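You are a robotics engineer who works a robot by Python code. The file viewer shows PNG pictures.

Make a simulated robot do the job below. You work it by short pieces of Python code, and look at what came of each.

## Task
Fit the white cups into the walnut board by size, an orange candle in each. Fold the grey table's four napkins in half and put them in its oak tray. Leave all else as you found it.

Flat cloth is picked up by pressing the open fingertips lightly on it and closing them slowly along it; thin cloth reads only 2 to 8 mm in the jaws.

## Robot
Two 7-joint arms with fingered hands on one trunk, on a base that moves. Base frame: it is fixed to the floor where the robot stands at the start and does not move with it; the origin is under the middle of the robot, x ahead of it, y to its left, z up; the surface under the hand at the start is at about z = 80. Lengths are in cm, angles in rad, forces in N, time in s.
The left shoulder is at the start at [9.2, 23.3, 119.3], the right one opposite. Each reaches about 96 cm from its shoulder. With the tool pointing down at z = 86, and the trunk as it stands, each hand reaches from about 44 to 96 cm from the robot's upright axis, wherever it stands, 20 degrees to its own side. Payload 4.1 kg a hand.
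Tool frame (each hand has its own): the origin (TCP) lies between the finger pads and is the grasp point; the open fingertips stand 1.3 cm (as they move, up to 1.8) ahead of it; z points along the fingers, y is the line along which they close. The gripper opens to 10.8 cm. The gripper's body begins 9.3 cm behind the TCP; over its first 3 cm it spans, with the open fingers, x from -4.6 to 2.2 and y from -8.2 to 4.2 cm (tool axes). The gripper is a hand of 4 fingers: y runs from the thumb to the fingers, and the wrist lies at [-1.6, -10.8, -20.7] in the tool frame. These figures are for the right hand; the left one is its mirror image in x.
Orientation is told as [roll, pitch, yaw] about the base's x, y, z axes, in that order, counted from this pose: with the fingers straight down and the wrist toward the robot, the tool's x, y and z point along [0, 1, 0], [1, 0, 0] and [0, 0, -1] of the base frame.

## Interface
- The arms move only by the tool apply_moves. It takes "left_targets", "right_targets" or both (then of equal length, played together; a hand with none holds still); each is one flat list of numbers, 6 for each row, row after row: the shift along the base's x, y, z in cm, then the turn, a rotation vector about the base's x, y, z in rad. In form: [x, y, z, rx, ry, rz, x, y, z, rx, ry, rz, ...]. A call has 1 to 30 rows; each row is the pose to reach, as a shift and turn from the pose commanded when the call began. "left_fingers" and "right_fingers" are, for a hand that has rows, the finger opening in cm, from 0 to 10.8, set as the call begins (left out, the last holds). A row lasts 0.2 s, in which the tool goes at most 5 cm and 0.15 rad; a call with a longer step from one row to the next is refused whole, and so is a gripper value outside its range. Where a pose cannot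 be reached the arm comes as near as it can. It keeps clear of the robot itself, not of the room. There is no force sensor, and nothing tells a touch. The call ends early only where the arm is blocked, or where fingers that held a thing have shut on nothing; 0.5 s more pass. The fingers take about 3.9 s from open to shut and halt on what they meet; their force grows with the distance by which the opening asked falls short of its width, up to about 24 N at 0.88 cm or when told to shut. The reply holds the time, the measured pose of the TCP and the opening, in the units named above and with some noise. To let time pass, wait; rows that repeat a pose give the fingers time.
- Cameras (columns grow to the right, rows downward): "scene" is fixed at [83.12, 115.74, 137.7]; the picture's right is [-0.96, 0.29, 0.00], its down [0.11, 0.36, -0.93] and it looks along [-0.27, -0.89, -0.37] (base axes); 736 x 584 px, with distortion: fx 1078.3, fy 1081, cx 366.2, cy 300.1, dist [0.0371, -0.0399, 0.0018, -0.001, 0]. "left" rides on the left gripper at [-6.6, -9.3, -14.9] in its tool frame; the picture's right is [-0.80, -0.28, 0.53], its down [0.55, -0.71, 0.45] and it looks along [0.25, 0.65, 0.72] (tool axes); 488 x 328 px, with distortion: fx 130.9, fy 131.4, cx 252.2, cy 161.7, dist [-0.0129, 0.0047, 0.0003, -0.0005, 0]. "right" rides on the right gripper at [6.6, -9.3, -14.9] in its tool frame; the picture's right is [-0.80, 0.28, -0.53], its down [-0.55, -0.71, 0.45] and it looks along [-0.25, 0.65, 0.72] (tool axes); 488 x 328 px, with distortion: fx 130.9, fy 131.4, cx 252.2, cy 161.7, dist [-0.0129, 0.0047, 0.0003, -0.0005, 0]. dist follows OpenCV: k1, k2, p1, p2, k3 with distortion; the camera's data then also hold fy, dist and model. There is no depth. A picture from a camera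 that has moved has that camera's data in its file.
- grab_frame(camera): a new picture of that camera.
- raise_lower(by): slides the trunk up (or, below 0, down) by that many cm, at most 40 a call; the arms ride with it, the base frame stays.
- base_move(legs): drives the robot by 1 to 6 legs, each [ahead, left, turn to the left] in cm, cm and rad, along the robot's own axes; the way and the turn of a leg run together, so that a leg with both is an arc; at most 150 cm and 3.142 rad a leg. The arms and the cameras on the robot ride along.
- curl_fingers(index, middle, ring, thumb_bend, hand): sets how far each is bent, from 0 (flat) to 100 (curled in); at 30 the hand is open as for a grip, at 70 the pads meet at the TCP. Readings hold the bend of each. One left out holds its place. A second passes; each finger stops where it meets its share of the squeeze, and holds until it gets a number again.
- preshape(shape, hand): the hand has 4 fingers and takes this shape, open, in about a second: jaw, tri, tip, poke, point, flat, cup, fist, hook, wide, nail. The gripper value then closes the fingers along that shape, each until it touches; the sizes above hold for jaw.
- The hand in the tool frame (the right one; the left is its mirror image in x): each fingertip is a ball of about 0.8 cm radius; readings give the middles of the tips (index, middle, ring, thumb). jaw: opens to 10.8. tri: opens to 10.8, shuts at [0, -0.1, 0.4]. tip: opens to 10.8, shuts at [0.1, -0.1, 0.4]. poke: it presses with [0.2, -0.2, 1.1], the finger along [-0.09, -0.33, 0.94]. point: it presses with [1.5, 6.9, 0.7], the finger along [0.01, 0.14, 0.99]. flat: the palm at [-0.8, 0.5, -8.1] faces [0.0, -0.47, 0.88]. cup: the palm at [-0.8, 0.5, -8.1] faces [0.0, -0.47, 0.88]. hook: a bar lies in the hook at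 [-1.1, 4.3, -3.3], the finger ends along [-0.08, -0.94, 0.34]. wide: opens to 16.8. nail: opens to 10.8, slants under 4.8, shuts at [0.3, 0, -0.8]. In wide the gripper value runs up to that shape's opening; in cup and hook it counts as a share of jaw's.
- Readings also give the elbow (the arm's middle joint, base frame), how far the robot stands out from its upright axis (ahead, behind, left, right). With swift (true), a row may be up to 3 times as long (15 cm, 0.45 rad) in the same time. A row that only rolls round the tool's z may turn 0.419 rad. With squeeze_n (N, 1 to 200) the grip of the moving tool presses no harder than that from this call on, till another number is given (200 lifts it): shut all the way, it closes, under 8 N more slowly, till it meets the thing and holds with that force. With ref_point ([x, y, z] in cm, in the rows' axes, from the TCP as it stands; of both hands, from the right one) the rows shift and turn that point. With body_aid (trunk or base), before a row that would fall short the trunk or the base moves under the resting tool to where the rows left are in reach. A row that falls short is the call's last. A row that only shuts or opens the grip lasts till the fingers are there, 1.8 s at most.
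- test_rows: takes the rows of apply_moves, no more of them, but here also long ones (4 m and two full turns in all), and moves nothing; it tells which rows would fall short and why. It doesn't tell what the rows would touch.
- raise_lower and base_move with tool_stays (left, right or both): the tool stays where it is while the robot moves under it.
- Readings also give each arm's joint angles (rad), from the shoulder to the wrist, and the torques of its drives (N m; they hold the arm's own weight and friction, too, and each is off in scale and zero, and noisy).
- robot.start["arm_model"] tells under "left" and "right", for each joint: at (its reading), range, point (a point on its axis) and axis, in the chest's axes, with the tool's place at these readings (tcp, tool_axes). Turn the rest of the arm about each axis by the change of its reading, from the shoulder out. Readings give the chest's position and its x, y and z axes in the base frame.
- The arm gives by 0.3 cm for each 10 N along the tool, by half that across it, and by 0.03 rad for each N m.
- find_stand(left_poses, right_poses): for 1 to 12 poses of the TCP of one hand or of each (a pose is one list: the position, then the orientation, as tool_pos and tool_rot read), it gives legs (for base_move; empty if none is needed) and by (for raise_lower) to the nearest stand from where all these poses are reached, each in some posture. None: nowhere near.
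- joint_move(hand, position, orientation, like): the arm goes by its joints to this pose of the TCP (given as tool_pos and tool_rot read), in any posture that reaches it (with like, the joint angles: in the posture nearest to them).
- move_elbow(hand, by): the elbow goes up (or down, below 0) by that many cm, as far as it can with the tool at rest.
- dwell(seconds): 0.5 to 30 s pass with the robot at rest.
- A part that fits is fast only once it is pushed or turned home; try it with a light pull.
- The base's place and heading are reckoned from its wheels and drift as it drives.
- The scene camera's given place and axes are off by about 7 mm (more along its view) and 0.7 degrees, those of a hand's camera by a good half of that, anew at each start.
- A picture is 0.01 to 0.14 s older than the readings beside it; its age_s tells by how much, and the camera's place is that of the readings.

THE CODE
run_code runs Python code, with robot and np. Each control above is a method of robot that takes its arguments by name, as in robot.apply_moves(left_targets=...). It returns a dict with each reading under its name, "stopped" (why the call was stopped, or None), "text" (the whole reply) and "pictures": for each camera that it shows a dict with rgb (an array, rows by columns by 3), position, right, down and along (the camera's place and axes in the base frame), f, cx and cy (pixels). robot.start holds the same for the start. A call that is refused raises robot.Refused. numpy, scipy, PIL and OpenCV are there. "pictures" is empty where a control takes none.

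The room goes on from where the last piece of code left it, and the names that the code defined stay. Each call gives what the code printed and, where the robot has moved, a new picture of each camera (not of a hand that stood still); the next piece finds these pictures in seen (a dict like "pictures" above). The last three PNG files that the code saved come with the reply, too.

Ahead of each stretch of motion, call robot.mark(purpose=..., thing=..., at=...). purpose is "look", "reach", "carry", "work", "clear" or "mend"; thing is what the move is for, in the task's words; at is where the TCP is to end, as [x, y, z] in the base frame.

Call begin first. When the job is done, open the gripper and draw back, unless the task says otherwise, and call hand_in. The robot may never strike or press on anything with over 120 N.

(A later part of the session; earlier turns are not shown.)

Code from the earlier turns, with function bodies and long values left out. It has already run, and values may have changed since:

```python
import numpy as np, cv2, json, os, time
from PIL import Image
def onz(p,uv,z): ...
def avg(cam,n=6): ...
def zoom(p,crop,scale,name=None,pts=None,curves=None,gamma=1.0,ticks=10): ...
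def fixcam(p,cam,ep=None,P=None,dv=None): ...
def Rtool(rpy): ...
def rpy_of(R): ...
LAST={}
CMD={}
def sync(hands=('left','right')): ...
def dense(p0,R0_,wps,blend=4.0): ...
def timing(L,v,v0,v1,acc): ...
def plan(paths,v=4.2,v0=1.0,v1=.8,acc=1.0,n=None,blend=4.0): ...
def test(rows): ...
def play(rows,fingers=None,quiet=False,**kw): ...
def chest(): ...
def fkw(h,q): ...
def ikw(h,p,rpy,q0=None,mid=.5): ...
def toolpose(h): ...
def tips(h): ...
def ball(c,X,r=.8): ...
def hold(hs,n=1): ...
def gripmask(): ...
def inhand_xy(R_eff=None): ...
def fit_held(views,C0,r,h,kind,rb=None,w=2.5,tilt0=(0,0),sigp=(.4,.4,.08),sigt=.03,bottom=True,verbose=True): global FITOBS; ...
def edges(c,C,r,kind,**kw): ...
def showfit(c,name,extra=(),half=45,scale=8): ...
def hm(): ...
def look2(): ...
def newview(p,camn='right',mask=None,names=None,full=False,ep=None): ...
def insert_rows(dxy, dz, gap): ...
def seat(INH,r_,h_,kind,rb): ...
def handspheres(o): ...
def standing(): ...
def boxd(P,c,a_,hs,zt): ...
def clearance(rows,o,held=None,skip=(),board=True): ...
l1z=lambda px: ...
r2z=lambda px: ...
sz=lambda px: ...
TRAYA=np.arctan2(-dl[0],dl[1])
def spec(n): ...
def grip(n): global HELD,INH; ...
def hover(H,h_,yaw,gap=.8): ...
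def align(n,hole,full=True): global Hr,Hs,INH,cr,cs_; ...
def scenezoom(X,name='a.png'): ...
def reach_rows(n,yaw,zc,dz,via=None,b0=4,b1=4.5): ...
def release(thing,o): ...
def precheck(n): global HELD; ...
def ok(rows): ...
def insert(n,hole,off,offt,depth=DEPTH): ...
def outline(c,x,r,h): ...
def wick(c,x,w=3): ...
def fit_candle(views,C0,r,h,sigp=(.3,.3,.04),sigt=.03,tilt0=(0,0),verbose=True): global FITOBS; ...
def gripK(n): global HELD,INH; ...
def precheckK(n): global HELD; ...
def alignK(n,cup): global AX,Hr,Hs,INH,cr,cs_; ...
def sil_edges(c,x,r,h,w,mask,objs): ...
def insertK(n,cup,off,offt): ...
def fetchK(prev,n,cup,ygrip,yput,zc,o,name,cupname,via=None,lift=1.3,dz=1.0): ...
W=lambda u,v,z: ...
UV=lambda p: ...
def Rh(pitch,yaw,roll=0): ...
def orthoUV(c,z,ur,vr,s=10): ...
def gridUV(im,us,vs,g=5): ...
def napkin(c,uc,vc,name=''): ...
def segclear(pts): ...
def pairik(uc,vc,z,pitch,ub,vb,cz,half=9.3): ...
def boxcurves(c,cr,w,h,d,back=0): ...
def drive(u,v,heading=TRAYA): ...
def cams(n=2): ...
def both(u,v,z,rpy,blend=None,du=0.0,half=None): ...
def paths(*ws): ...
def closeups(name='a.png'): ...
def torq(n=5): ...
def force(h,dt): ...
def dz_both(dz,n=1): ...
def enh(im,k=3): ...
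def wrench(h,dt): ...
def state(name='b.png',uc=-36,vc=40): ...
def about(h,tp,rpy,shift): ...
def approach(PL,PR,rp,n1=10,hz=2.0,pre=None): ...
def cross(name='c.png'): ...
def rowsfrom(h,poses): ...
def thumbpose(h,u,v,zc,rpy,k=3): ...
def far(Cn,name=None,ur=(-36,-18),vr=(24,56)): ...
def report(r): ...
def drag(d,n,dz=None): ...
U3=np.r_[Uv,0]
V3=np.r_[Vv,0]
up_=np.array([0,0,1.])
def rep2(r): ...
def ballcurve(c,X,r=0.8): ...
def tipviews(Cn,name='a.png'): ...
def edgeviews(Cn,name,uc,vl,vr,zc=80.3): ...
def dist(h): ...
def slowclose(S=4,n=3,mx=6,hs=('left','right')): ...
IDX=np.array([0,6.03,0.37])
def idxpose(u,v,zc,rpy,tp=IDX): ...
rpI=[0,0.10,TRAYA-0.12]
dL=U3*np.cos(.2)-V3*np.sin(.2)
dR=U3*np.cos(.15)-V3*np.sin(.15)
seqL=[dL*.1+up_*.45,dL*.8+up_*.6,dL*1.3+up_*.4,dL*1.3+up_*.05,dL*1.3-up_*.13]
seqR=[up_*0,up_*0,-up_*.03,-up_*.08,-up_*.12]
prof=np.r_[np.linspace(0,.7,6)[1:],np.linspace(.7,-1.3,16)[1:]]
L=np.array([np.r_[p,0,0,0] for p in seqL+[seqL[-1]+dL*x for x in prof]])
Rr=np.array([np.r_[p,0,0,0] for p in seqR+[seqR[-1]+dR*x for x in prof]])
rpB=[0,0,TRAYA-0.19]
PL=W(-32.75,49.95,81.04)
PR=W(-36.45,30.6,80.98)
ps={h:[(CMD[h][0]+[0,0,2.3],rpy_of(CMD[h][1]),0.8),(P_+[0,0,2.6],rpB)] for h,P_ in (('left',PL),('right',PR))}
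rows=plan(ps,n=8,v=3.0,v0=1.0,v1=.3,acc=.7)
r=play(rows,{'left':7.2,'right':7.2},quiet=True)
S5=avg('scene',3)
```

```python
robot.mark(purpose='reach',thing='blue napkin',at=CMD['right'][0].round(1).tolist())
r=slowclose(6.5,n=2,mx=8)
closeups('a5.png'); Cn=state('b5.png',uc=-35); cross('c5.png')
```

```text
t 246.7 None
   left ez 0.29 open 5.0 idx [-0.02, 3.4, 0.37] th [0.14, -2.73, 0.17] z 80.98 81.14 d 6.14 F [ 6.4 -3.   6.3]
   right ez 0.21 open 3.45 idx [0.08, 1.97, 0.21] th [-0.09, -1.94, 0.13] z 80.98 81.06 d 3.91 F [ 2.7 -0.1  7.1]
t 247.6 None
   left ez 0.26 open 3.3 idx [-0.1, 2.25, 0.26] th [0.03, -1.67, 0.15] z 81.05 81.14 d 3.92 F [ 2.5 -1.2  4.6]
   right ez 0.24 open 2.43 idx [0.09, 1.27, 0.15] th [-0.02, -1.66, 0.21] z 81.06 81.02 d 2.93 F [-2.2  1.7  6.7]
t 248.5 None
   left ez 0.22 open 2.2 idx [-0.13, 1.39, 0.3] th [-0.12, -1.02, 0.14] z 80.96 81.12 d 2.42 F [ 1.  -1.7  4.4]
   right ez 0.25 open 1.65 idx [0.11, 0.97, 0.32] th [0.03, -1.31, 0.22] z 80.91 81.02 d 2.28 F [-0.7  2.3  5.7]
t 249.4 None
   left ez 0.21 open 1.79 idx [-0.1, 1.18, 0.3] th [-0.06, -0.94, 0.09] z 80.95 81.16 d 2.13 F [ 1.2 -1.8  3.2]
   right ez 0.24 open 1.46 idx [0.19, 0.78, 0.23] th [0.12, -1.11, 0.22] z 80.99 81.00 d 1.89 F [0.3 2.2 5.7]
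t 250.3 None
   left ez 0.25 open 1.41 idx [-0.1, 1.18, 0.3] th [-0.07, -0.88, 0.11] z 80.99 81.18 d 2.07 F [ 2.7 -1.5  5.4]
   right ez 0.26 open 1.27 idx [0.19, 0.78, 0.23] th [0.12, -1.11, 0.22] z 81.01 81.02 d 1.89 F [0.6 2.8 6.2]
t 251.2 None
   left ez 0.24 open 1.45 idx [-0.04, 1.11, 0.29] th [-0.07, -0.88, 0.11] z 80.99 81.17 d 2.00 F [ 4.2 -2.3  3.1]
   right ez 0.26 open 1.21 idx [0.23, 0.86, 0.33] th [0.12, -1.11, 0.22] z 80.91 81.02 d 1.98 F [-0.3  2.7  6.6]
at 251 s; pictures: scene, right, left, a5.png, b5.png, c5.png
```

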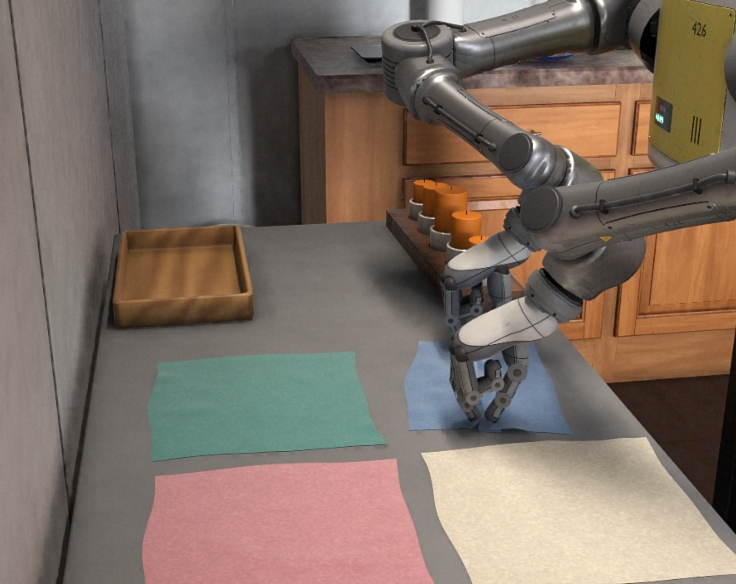

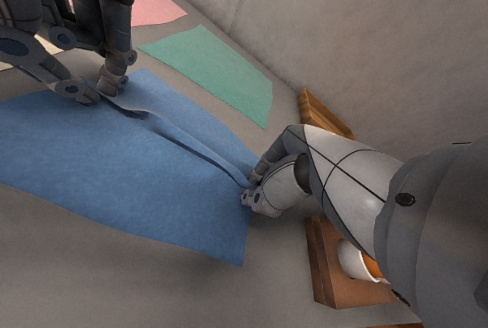

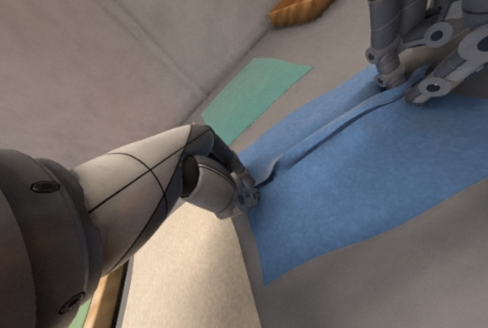

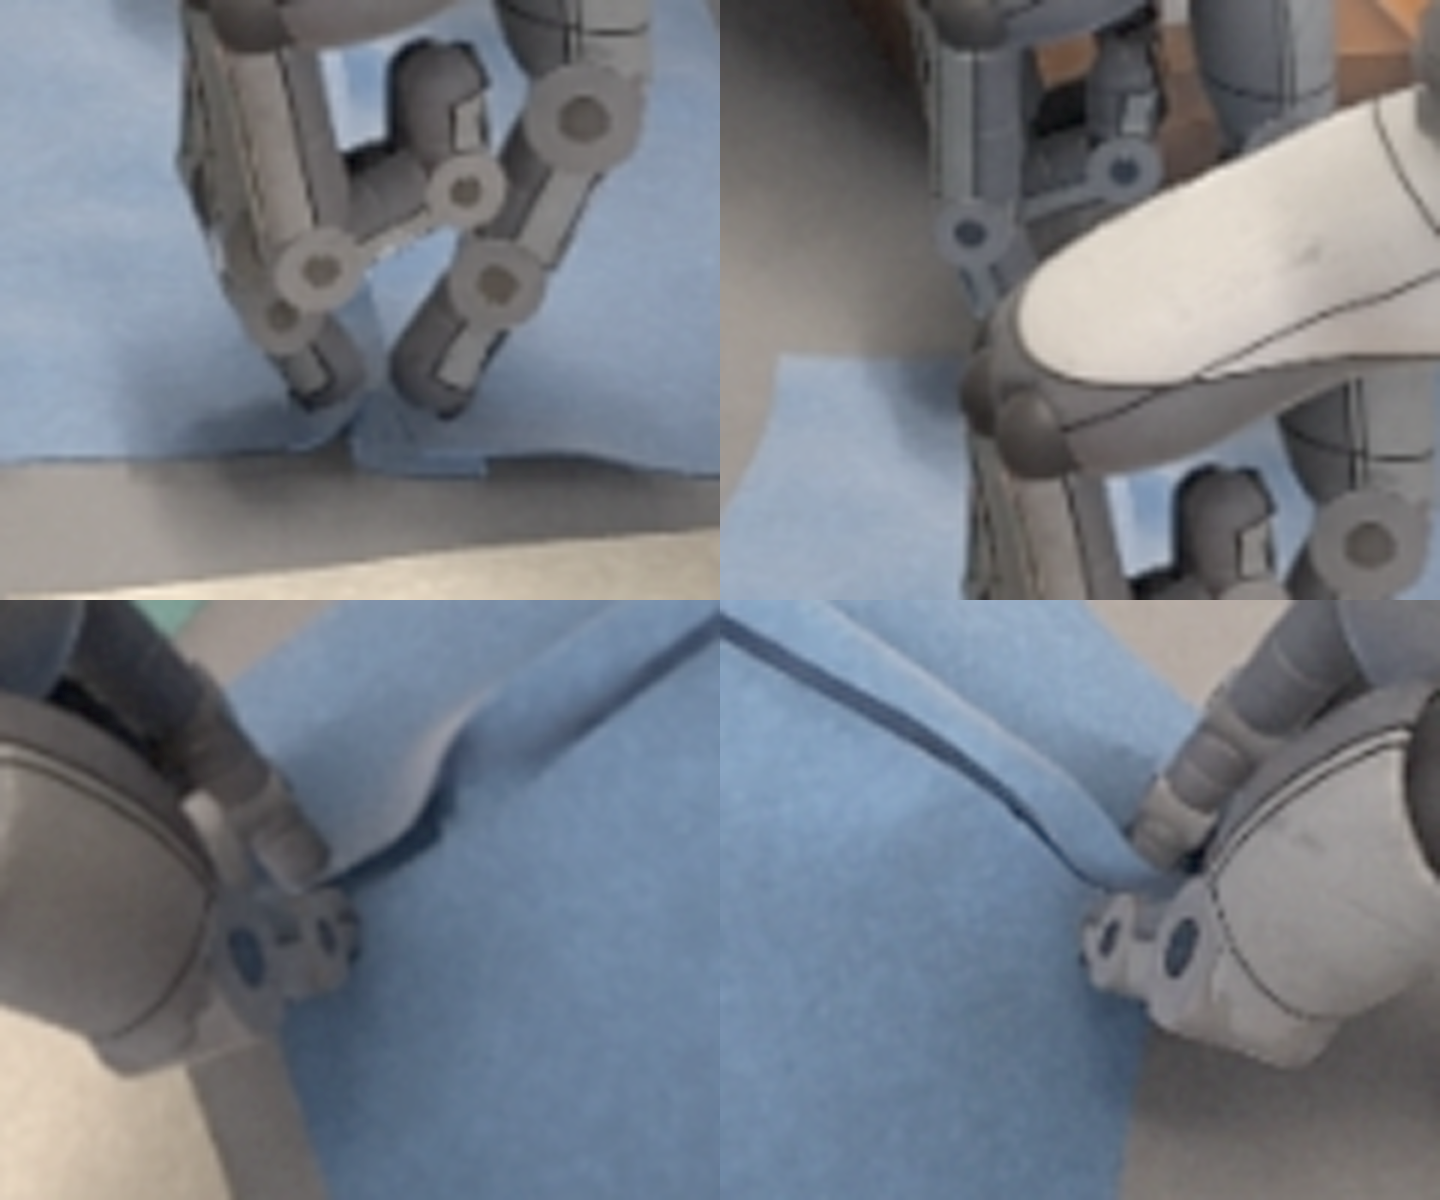

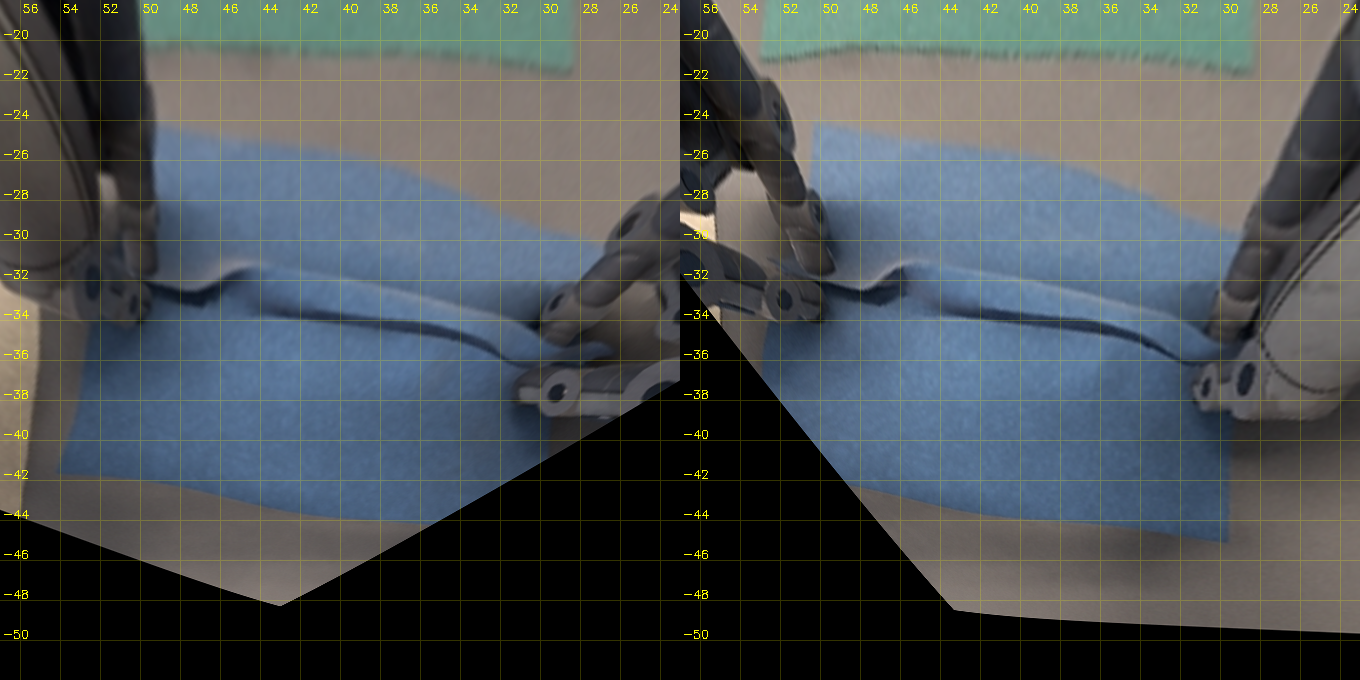

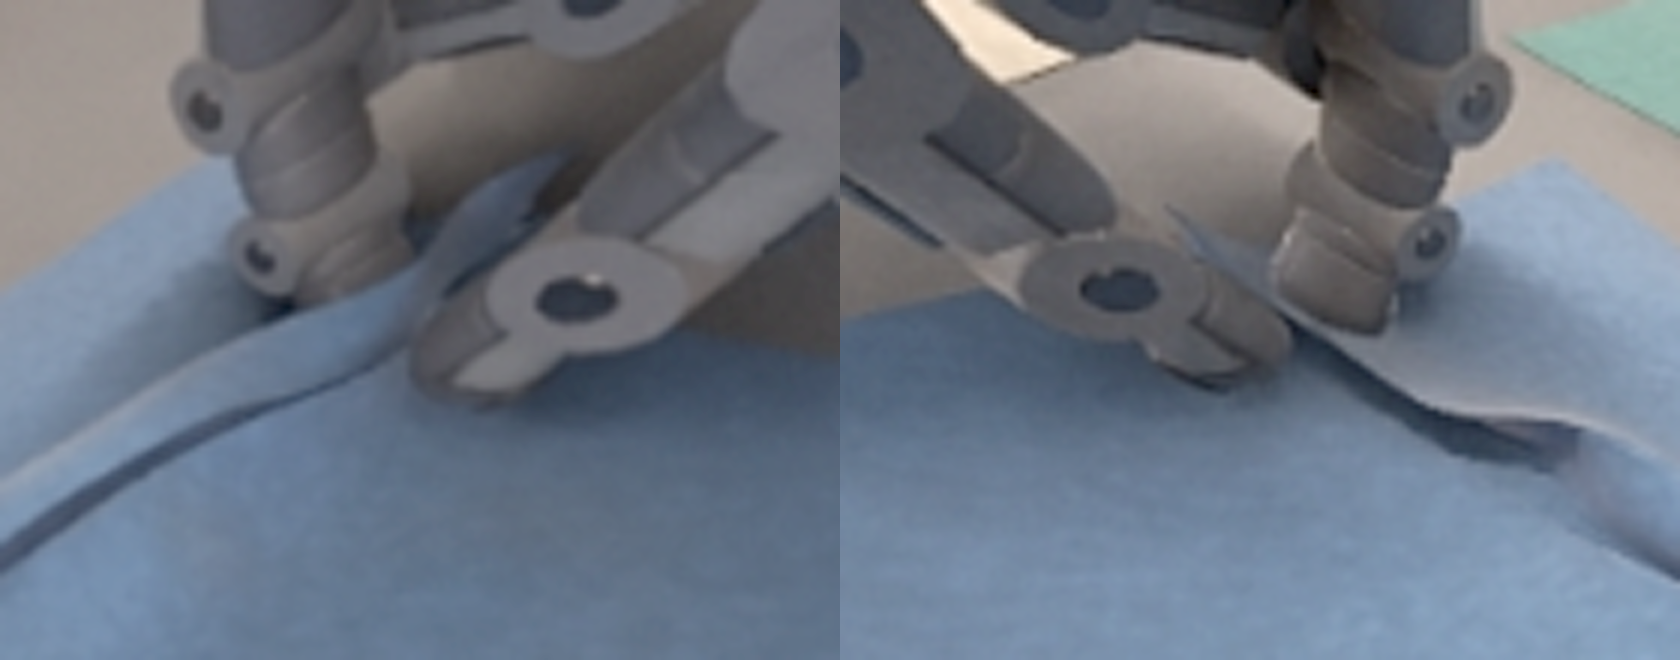

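```python
zs=np.array([.15,.4,.9,1.8,3.2,5,7.2,9.4,11.4,13,14,14.5])
x=np.zeros((len(zs),6)); x[:,2]=zs
rows={'left':x,'right':x.copy()}
robot.mark(purpose='work',thing='blue napkin',at=(CMD['right'][0]+[0,0,14.5]).round(1).tolist())
r=play(rows,{'left':0,'right':0},quiet=True,squeeze_n=10); rep2(r)
S5=avg('scene',3); zoom(S5,(340,170,625,445),4,'a6.png',gamma=.9)
Cn=cams(2)
Image.fromarray(np.concatenate([zoom(Cn[k],(0,0,488,328),2,None,gamma=.8,ticks=0) for k in ('left','right')],1)).save('h6.png')
```

```text
t 254.1 None
   left ez 0.04 open 1.23 idx [-0.3, 0.95, 0.21] th [-0.22, -0.58, 0.07] z 95.37 95.51 d 1.54 F [-11.4  -0.    2.3]
   right ez 0.00 open 0.62 idx [0.25, 0.7, 0.24] th [0.06, -0.96, 0.29] z 95.24 95.19 d 1.67 F [-6.4  3.3 -2.5]
at 255 s; pictures: scene, right, left, a6.png, h6.png
```

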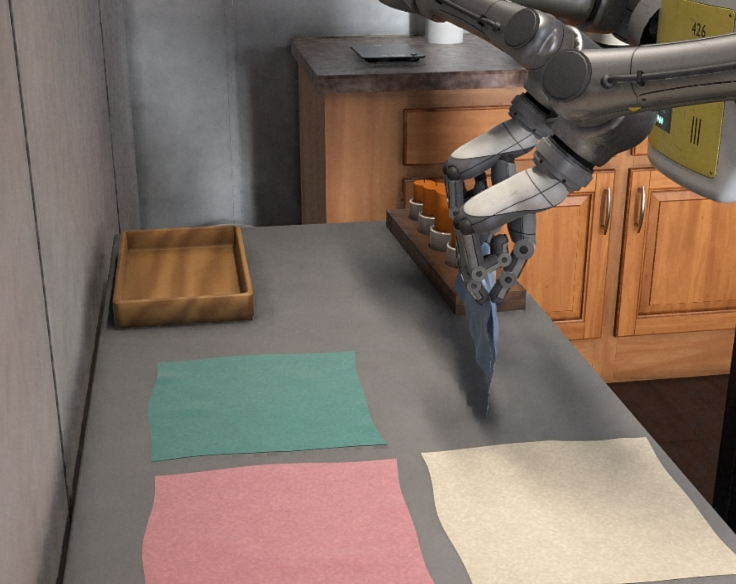

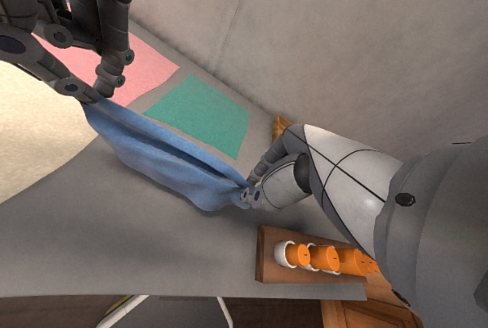

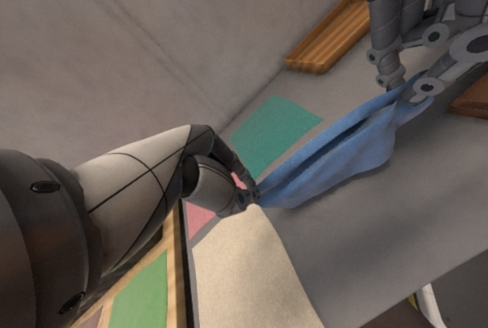

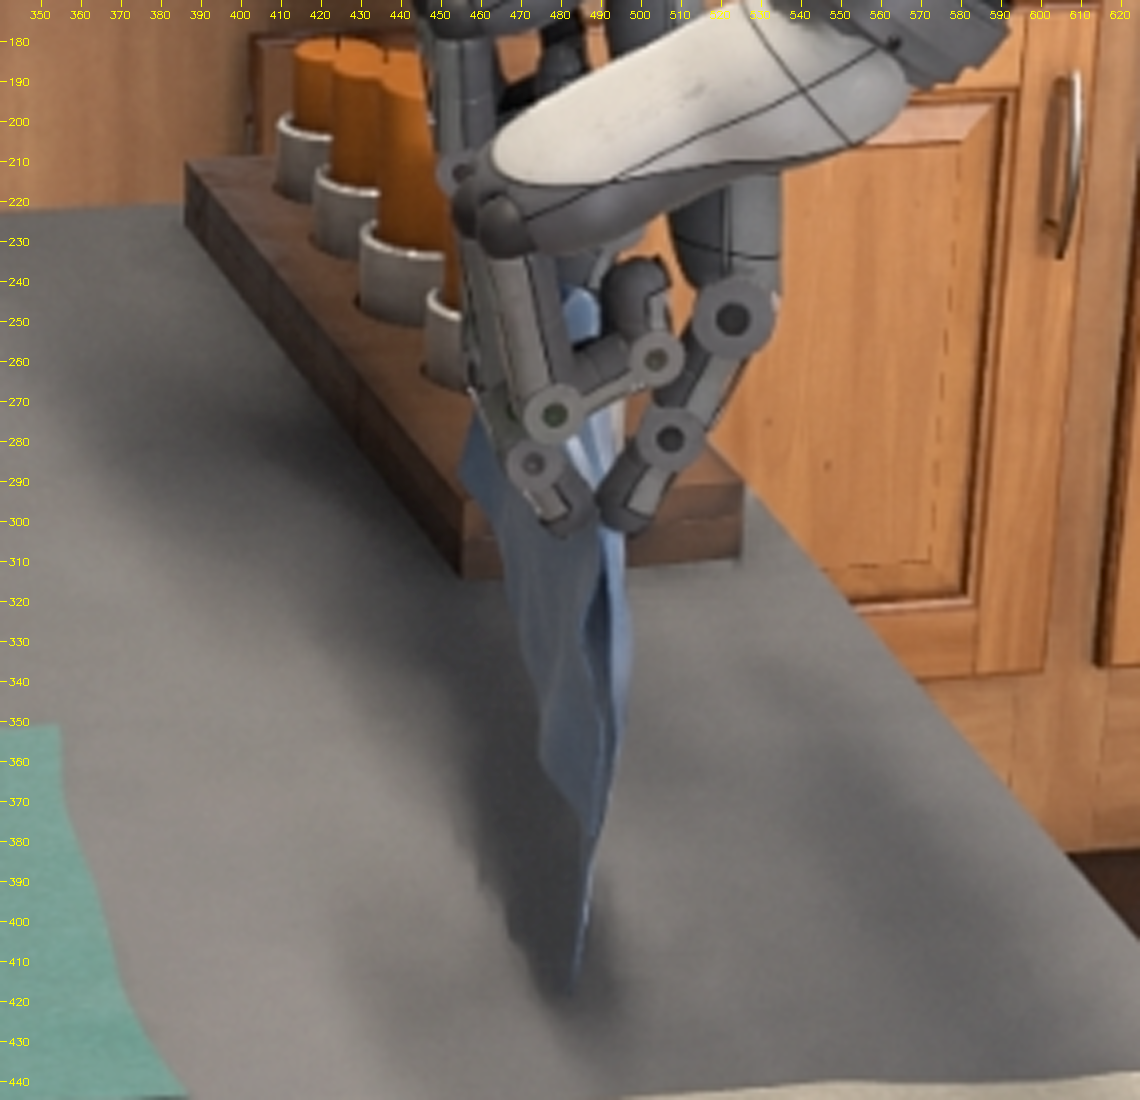

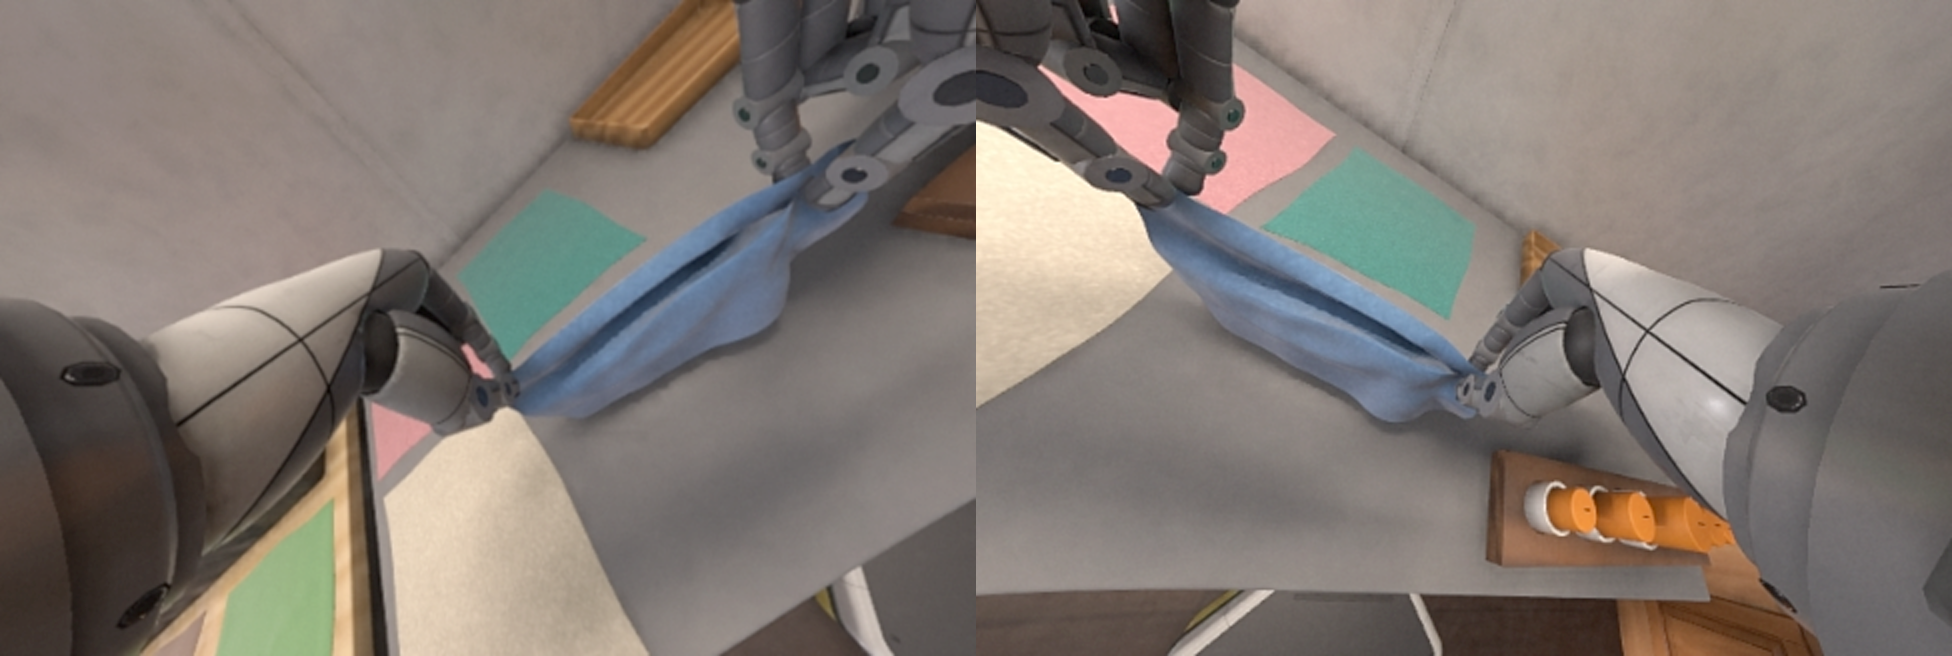

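```python
pL,pR=CMD['left'][0].copy(),CMD['right'][0].copy()
def rel(du,dz,bl=None): 
    return {h:(p+U3*du+up_*dz,rpB)+((bl,) if bl else ()) for h,p in (('left',pL),('right',pR))}
ps=paths(rel(-6.5,0.3,2.0),rel(-3.0,-2.0,3.0),rel(6.3,-12.0,2.0),rel(8.6,-13.4))
rows=plan(ps,v=2.0,v0=.6,v1=.5,acc=.5); print(len(rows['left'])); ok(rows)
robot.mark(purpose='mend',thing='blue napkin',at=(pR+U3*8.6-up_*13.4).round(1).tolist())
r=play(rows,quiet=True); rep2(r)
S5=avg('scene',3); zoom(S5,(300,280,625,445),5,'a7.png',gamma=.9); Cn=state('b7.png',uc=-31)
```

```text
15
15 rows: every row is in reach
t 258.7 None
   left ez -0.05 open 1.22 idx [-0.3, 0.95, 0.21] th [-0.22, -0.58, 0.07] z 81.88 82.02 d 1.54 F [-5.7  2.2 -4.3]
   right ez -0.06 open 0.6 idx [0.25, 0.7, 0.24] th [0.06, -0.96, 0.29] z 81.78 81.73 d 1.67 F [-2.9  3.7 -6.3]
at 259 s; pictures: scene, right, left, a7.png, b7.png
```

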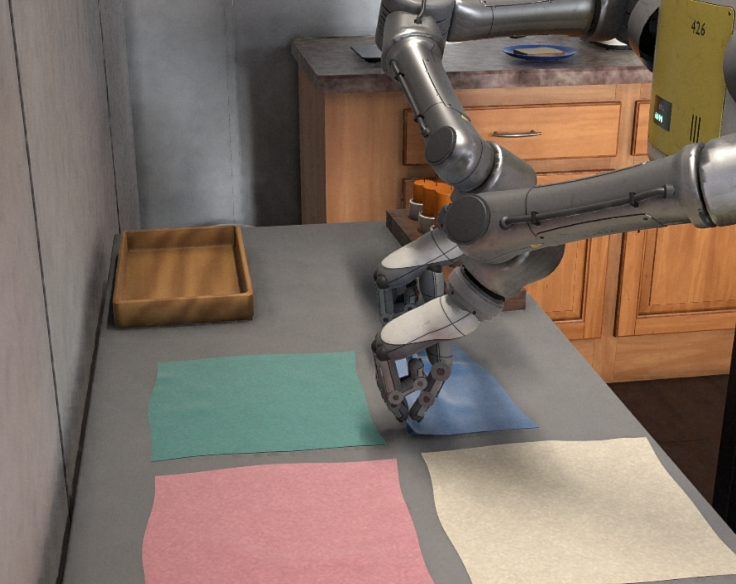

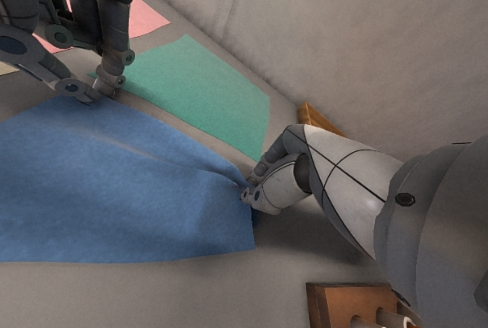

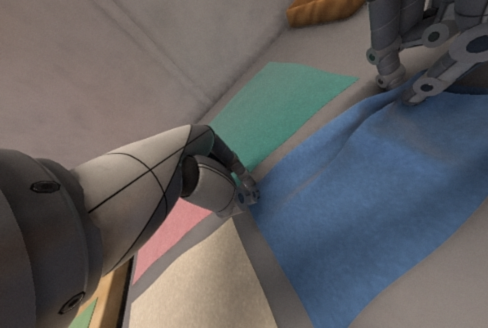

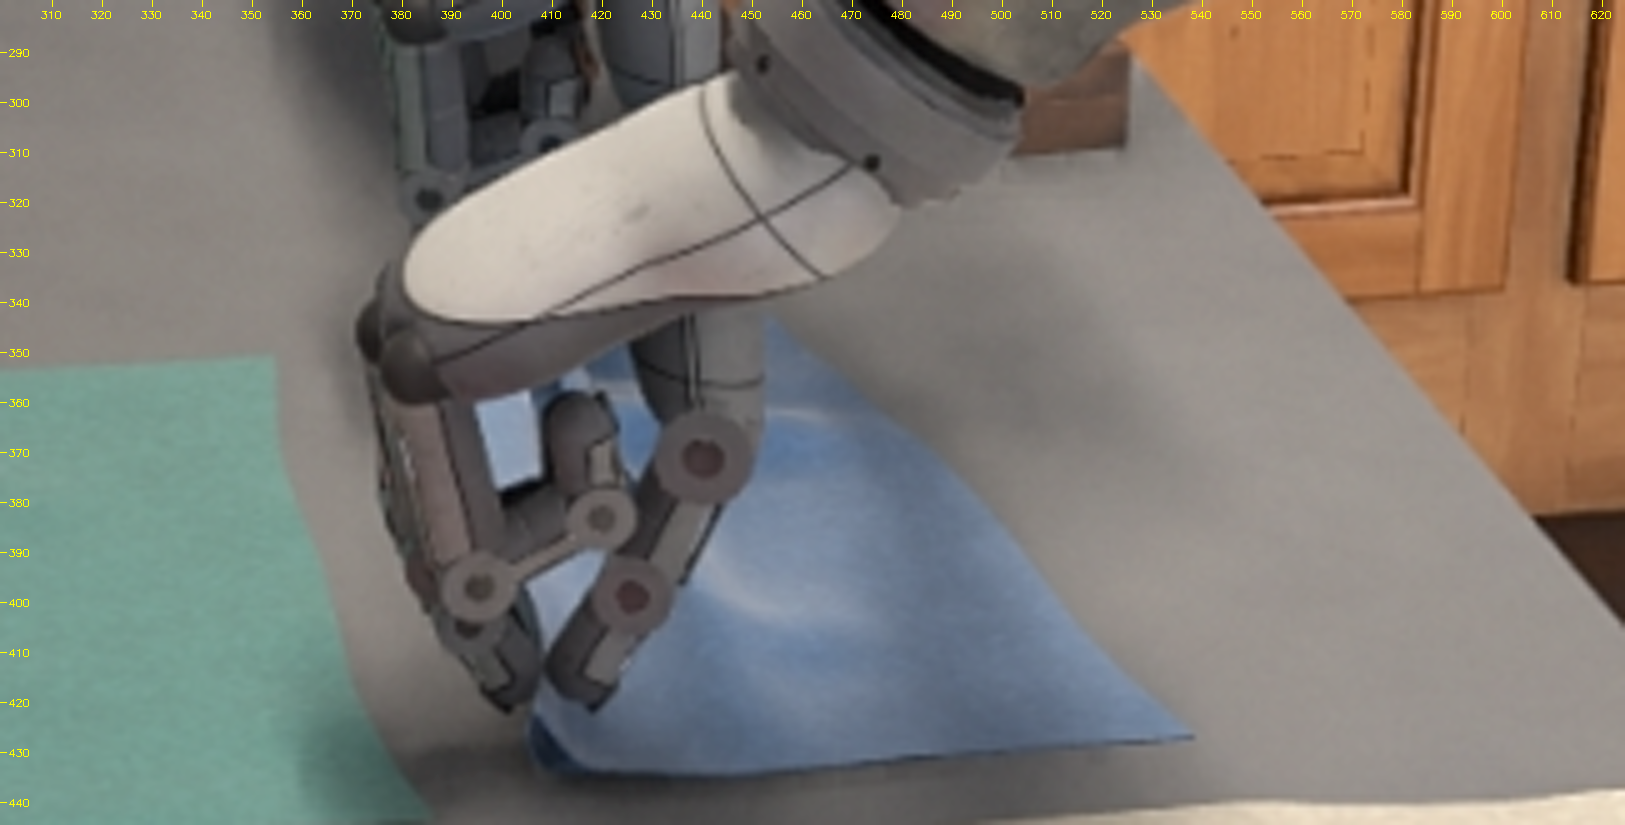

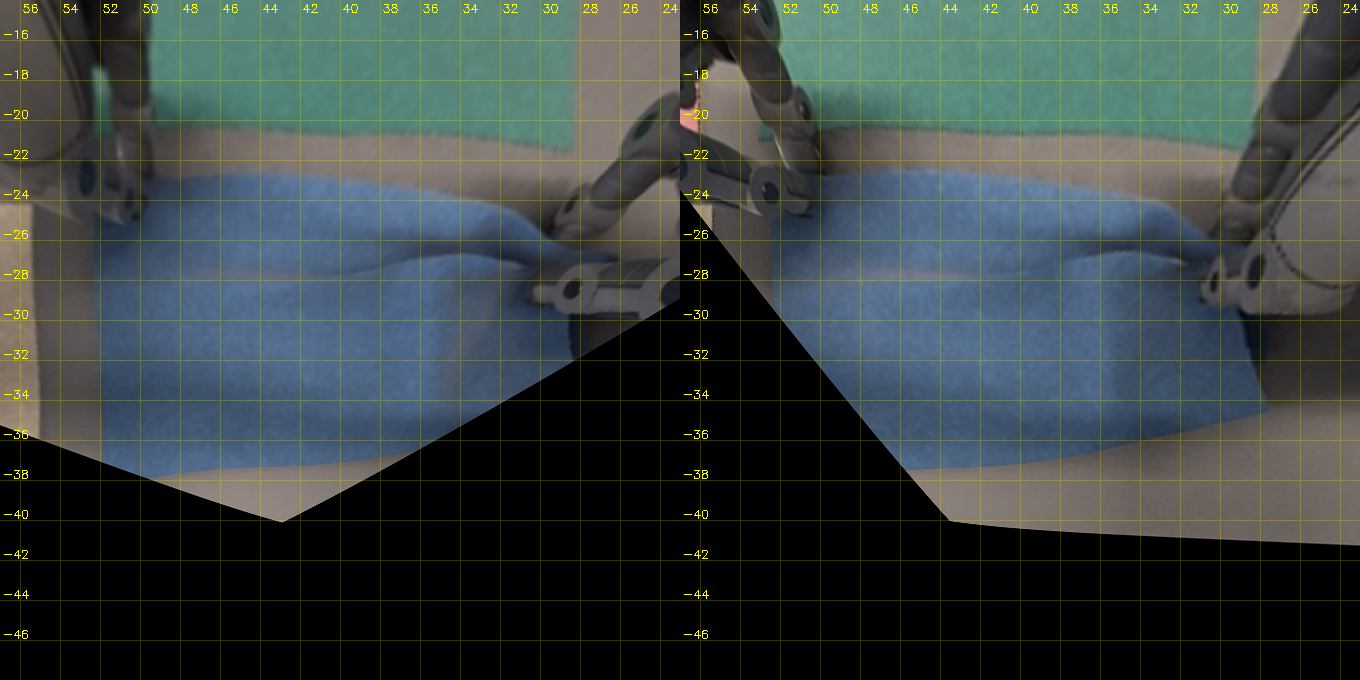

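```python
c=fixcam(S5,'scene'); print('nearL',np.round(UV(np.ravel(onz(c,np.array([(538.6,427)]),80.25))),2))
rpL=[0,-0.025,TRAYA+0.08]; rpR=[0,-0.025,TRAYA+0.22]
PL=W(-36.9,50.05,82.0); PR=W(-33.9,29.8,82.0)
ps={h:[(CMD[h][0]+[0,0,3.2],rpB,1.2),(P_+[0,0,2.6],q,1.2),(P_,q)] for h,P_,q in (('left',PL,rpL),('right',PR,rpR))}
rows=plan(ps,n=12,v=3.0,v0=.6,v1=.4,acc=.7)
for h in rows:
    pre=np.zeros((2,6)); pre[:,2]=[.05,.15]; rows[h]=np.r_[pre,rows[h]]; print((CMD[h][0][2]+rows[h][:,2]).round(1))
ok(rows)
robot.mark(purpose='mend',thing='blue napkin',at=PR.round(1).tolist())
r=play(rows,{'left':2.9,'right':2.9},quiet=True); rep2(r)
for h in ('left','right'): print(h,[np.round(UV(t),2) for t in tips(h)[[0,3]]])
S5=avg('scene',3); zoom(S5,(340,280,625,445),5,'a8.png',gamma=.9); Cn=state('b8.png',uc=-33)
```

```text
nearL [-38.8   52.25]
[82.2 82.3 82.8 83.8 85.1 85.2 85.1 85.  84.8 84.7 84.5 83.4 82.5 82. ]
[82.1 82.2 82.7 83.8 85.1 85.2 85.  84.9 84.8 84.7 84.6 83.4 82.5 82. ]
14 rows: every row is in reach
t 262.6 None
   left ez 0.03 open 2.82 idx [0.0, 2.27, 0.53] th [0.14, -2.24, 0.28] z 81.56 81.69 d 4.52 F [ 1.7 -0.5  4.2]
   right ez 0.06 open 2.95 idx [0.01, 2.19, 0.37] th [-0.07, -2.31, 0.34] z 81.74 81.66 d 4.50 F [-3.5  2.6 -0.7]
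left [array([-34.62,  50.24]), array([-39.13,  50.02])]
right [array([-31.74,  30.29]), array([-36.11,  29.23])]
at 263 s; pictures: scene, right, left, a8.png, b8.png
```

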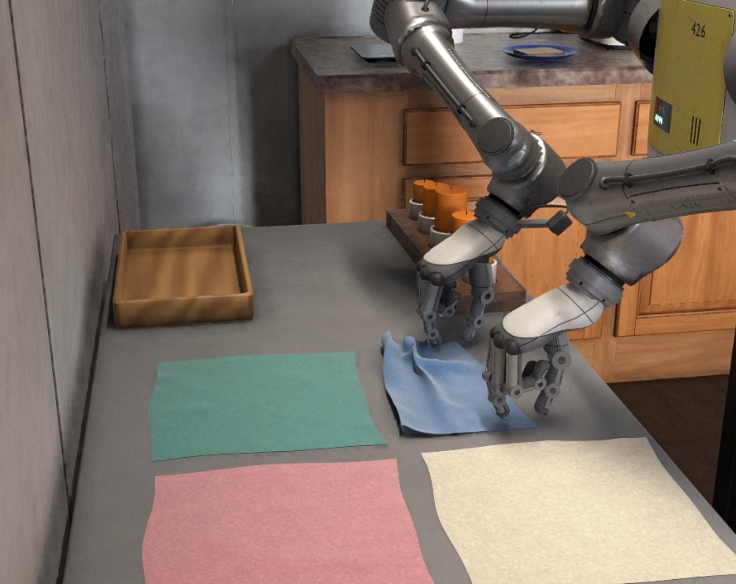

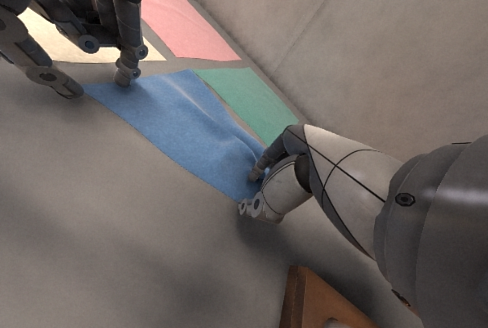

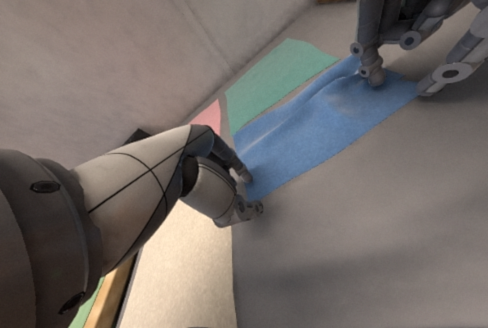

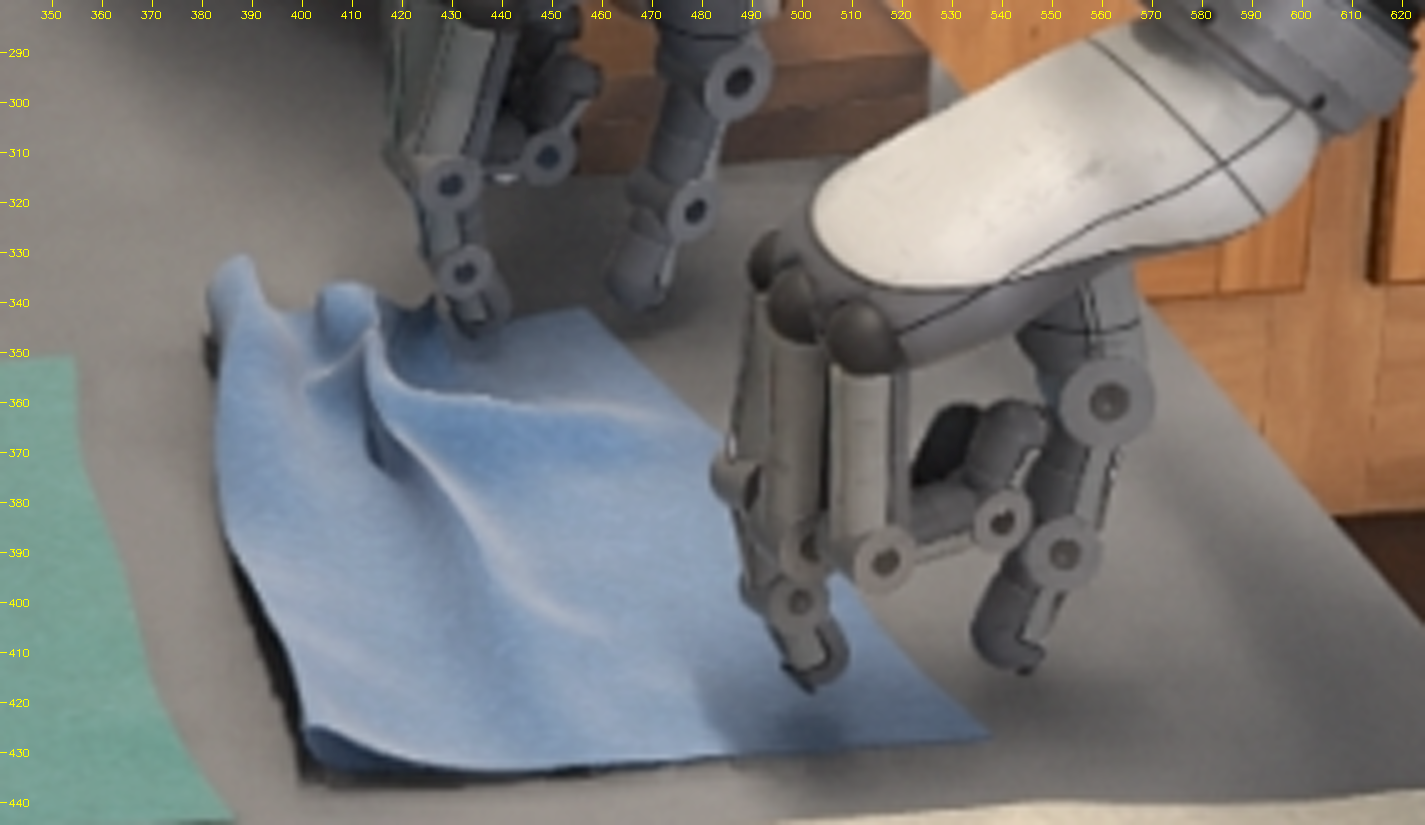

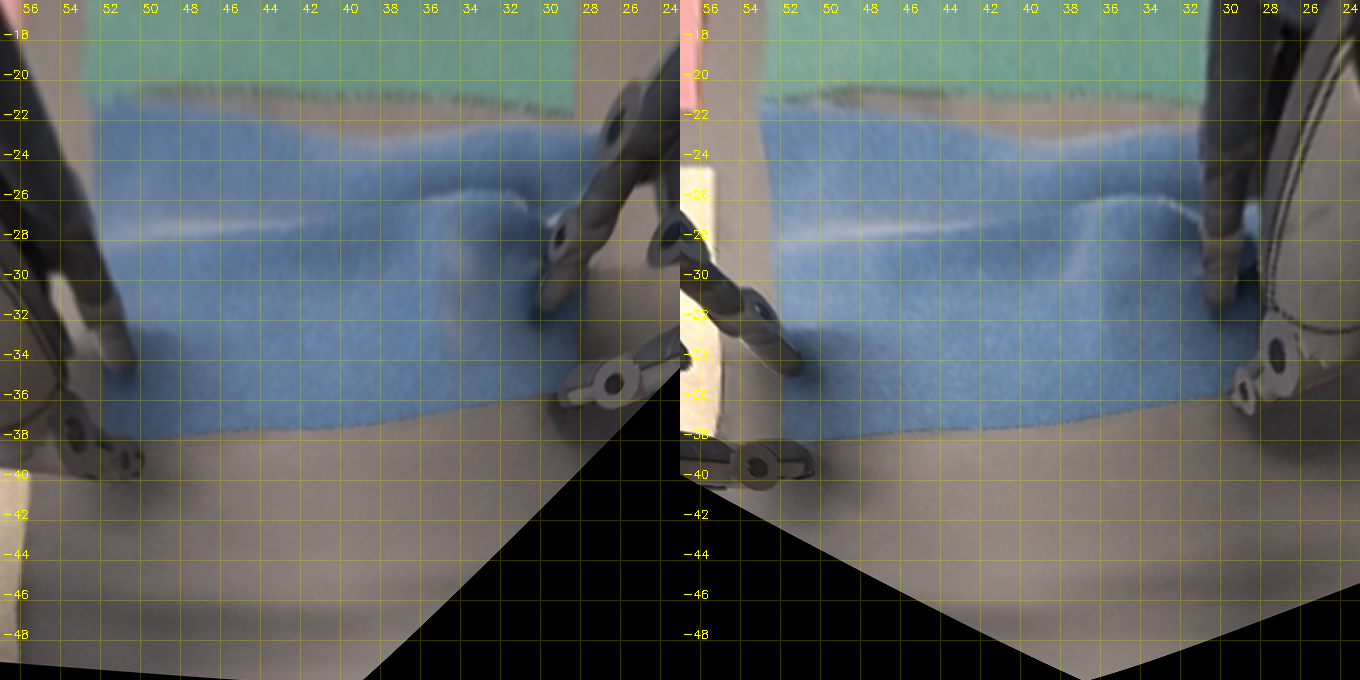

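```python
TQ0={h:np.array(LAST[h+'_joint torques']) for h in ('left','right')}
rpL=[0,-0.06,TRAYA+0.08]; rpR=[0,-0.055,TRAYA+0.2]
PL=W(-36.85,50.05,81.02); PR=W(-34.35,30.25,80.97)
rows={}
for h,P_,q in (('left',PL,rpL),('right',PR,rpR)):
    p0,R0_=CMD[h]; q0=np.array(rpy_of(R0_))
    rows[h]=rowsfrom(h,[(np.r_[(p0+(P_-p0)*f)[:2],p0[2]+(P_[2]-p0[2])*g],q0+(np.array(q)-q0)*f) for f,g in zip((.6,1,1,1),(.2,.55,.85,1))])
robot.mark(purpose='reach',thing='blue napkin',at=PR.round(1).tolist())
r=play(rows,quiet=True); rep2(r)
for h in ('left','right'): print(h,[np.round(UV(t),2) for t in tips(h)[[0,3]]])
r=slowclose(6.5,n=2,mx=4)
closeups('a9.png'); Cn=state('b9.png',uc=-33); cross('c9.png')
```

```text
err left [-0.05  0.03  0.45] [ 0.     0.002 -0.002]
   err right [-0.05 -0.08  0.43] [0.001 0.006 0.005]
t 263.7 None
   left ez 0.45 open 2.88 idx [0.0, 2.27, 0.53] th [0.14, -2.24, 0.28] z 81.07 81.06 d 4.52 F [-0.4  0.6 13.3]
   right ez 0.43 open 3.02 idx [0.01, 2.19, 0.37] th [-0.12, -2.22, 0.29] z 81.14 81.00 d 4.41 F [-0.8 -1.7 15.3]
left [array([-34.62,  50.25]), array([-39.13,  50.04])]
right [array([-32.24,  30.62]), array([-36.53,  29.6 ])]
   err right [-0.21 -0.06  0.5 ] [0.002 0.01  0.005]
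t 269.4 None
   left ez 0.27 open 0.74 idx [-0.4, 0.18, 0.18] th [-0.14, -1.08, 0.25] z 81.12 80.98 d 1.29 F [-1.4  0.7  6.7]
   right ez 0.50 open 0.0 idx [0.28, -0.02, 0.29] th [-0.01, -1.14, 0.53] z 81.18 80.89 d 1.18 F [-4.6 -0.6 12.8]
at 271 s; pictures: scene, right, left, a9.png, b9.png, c9.png
```

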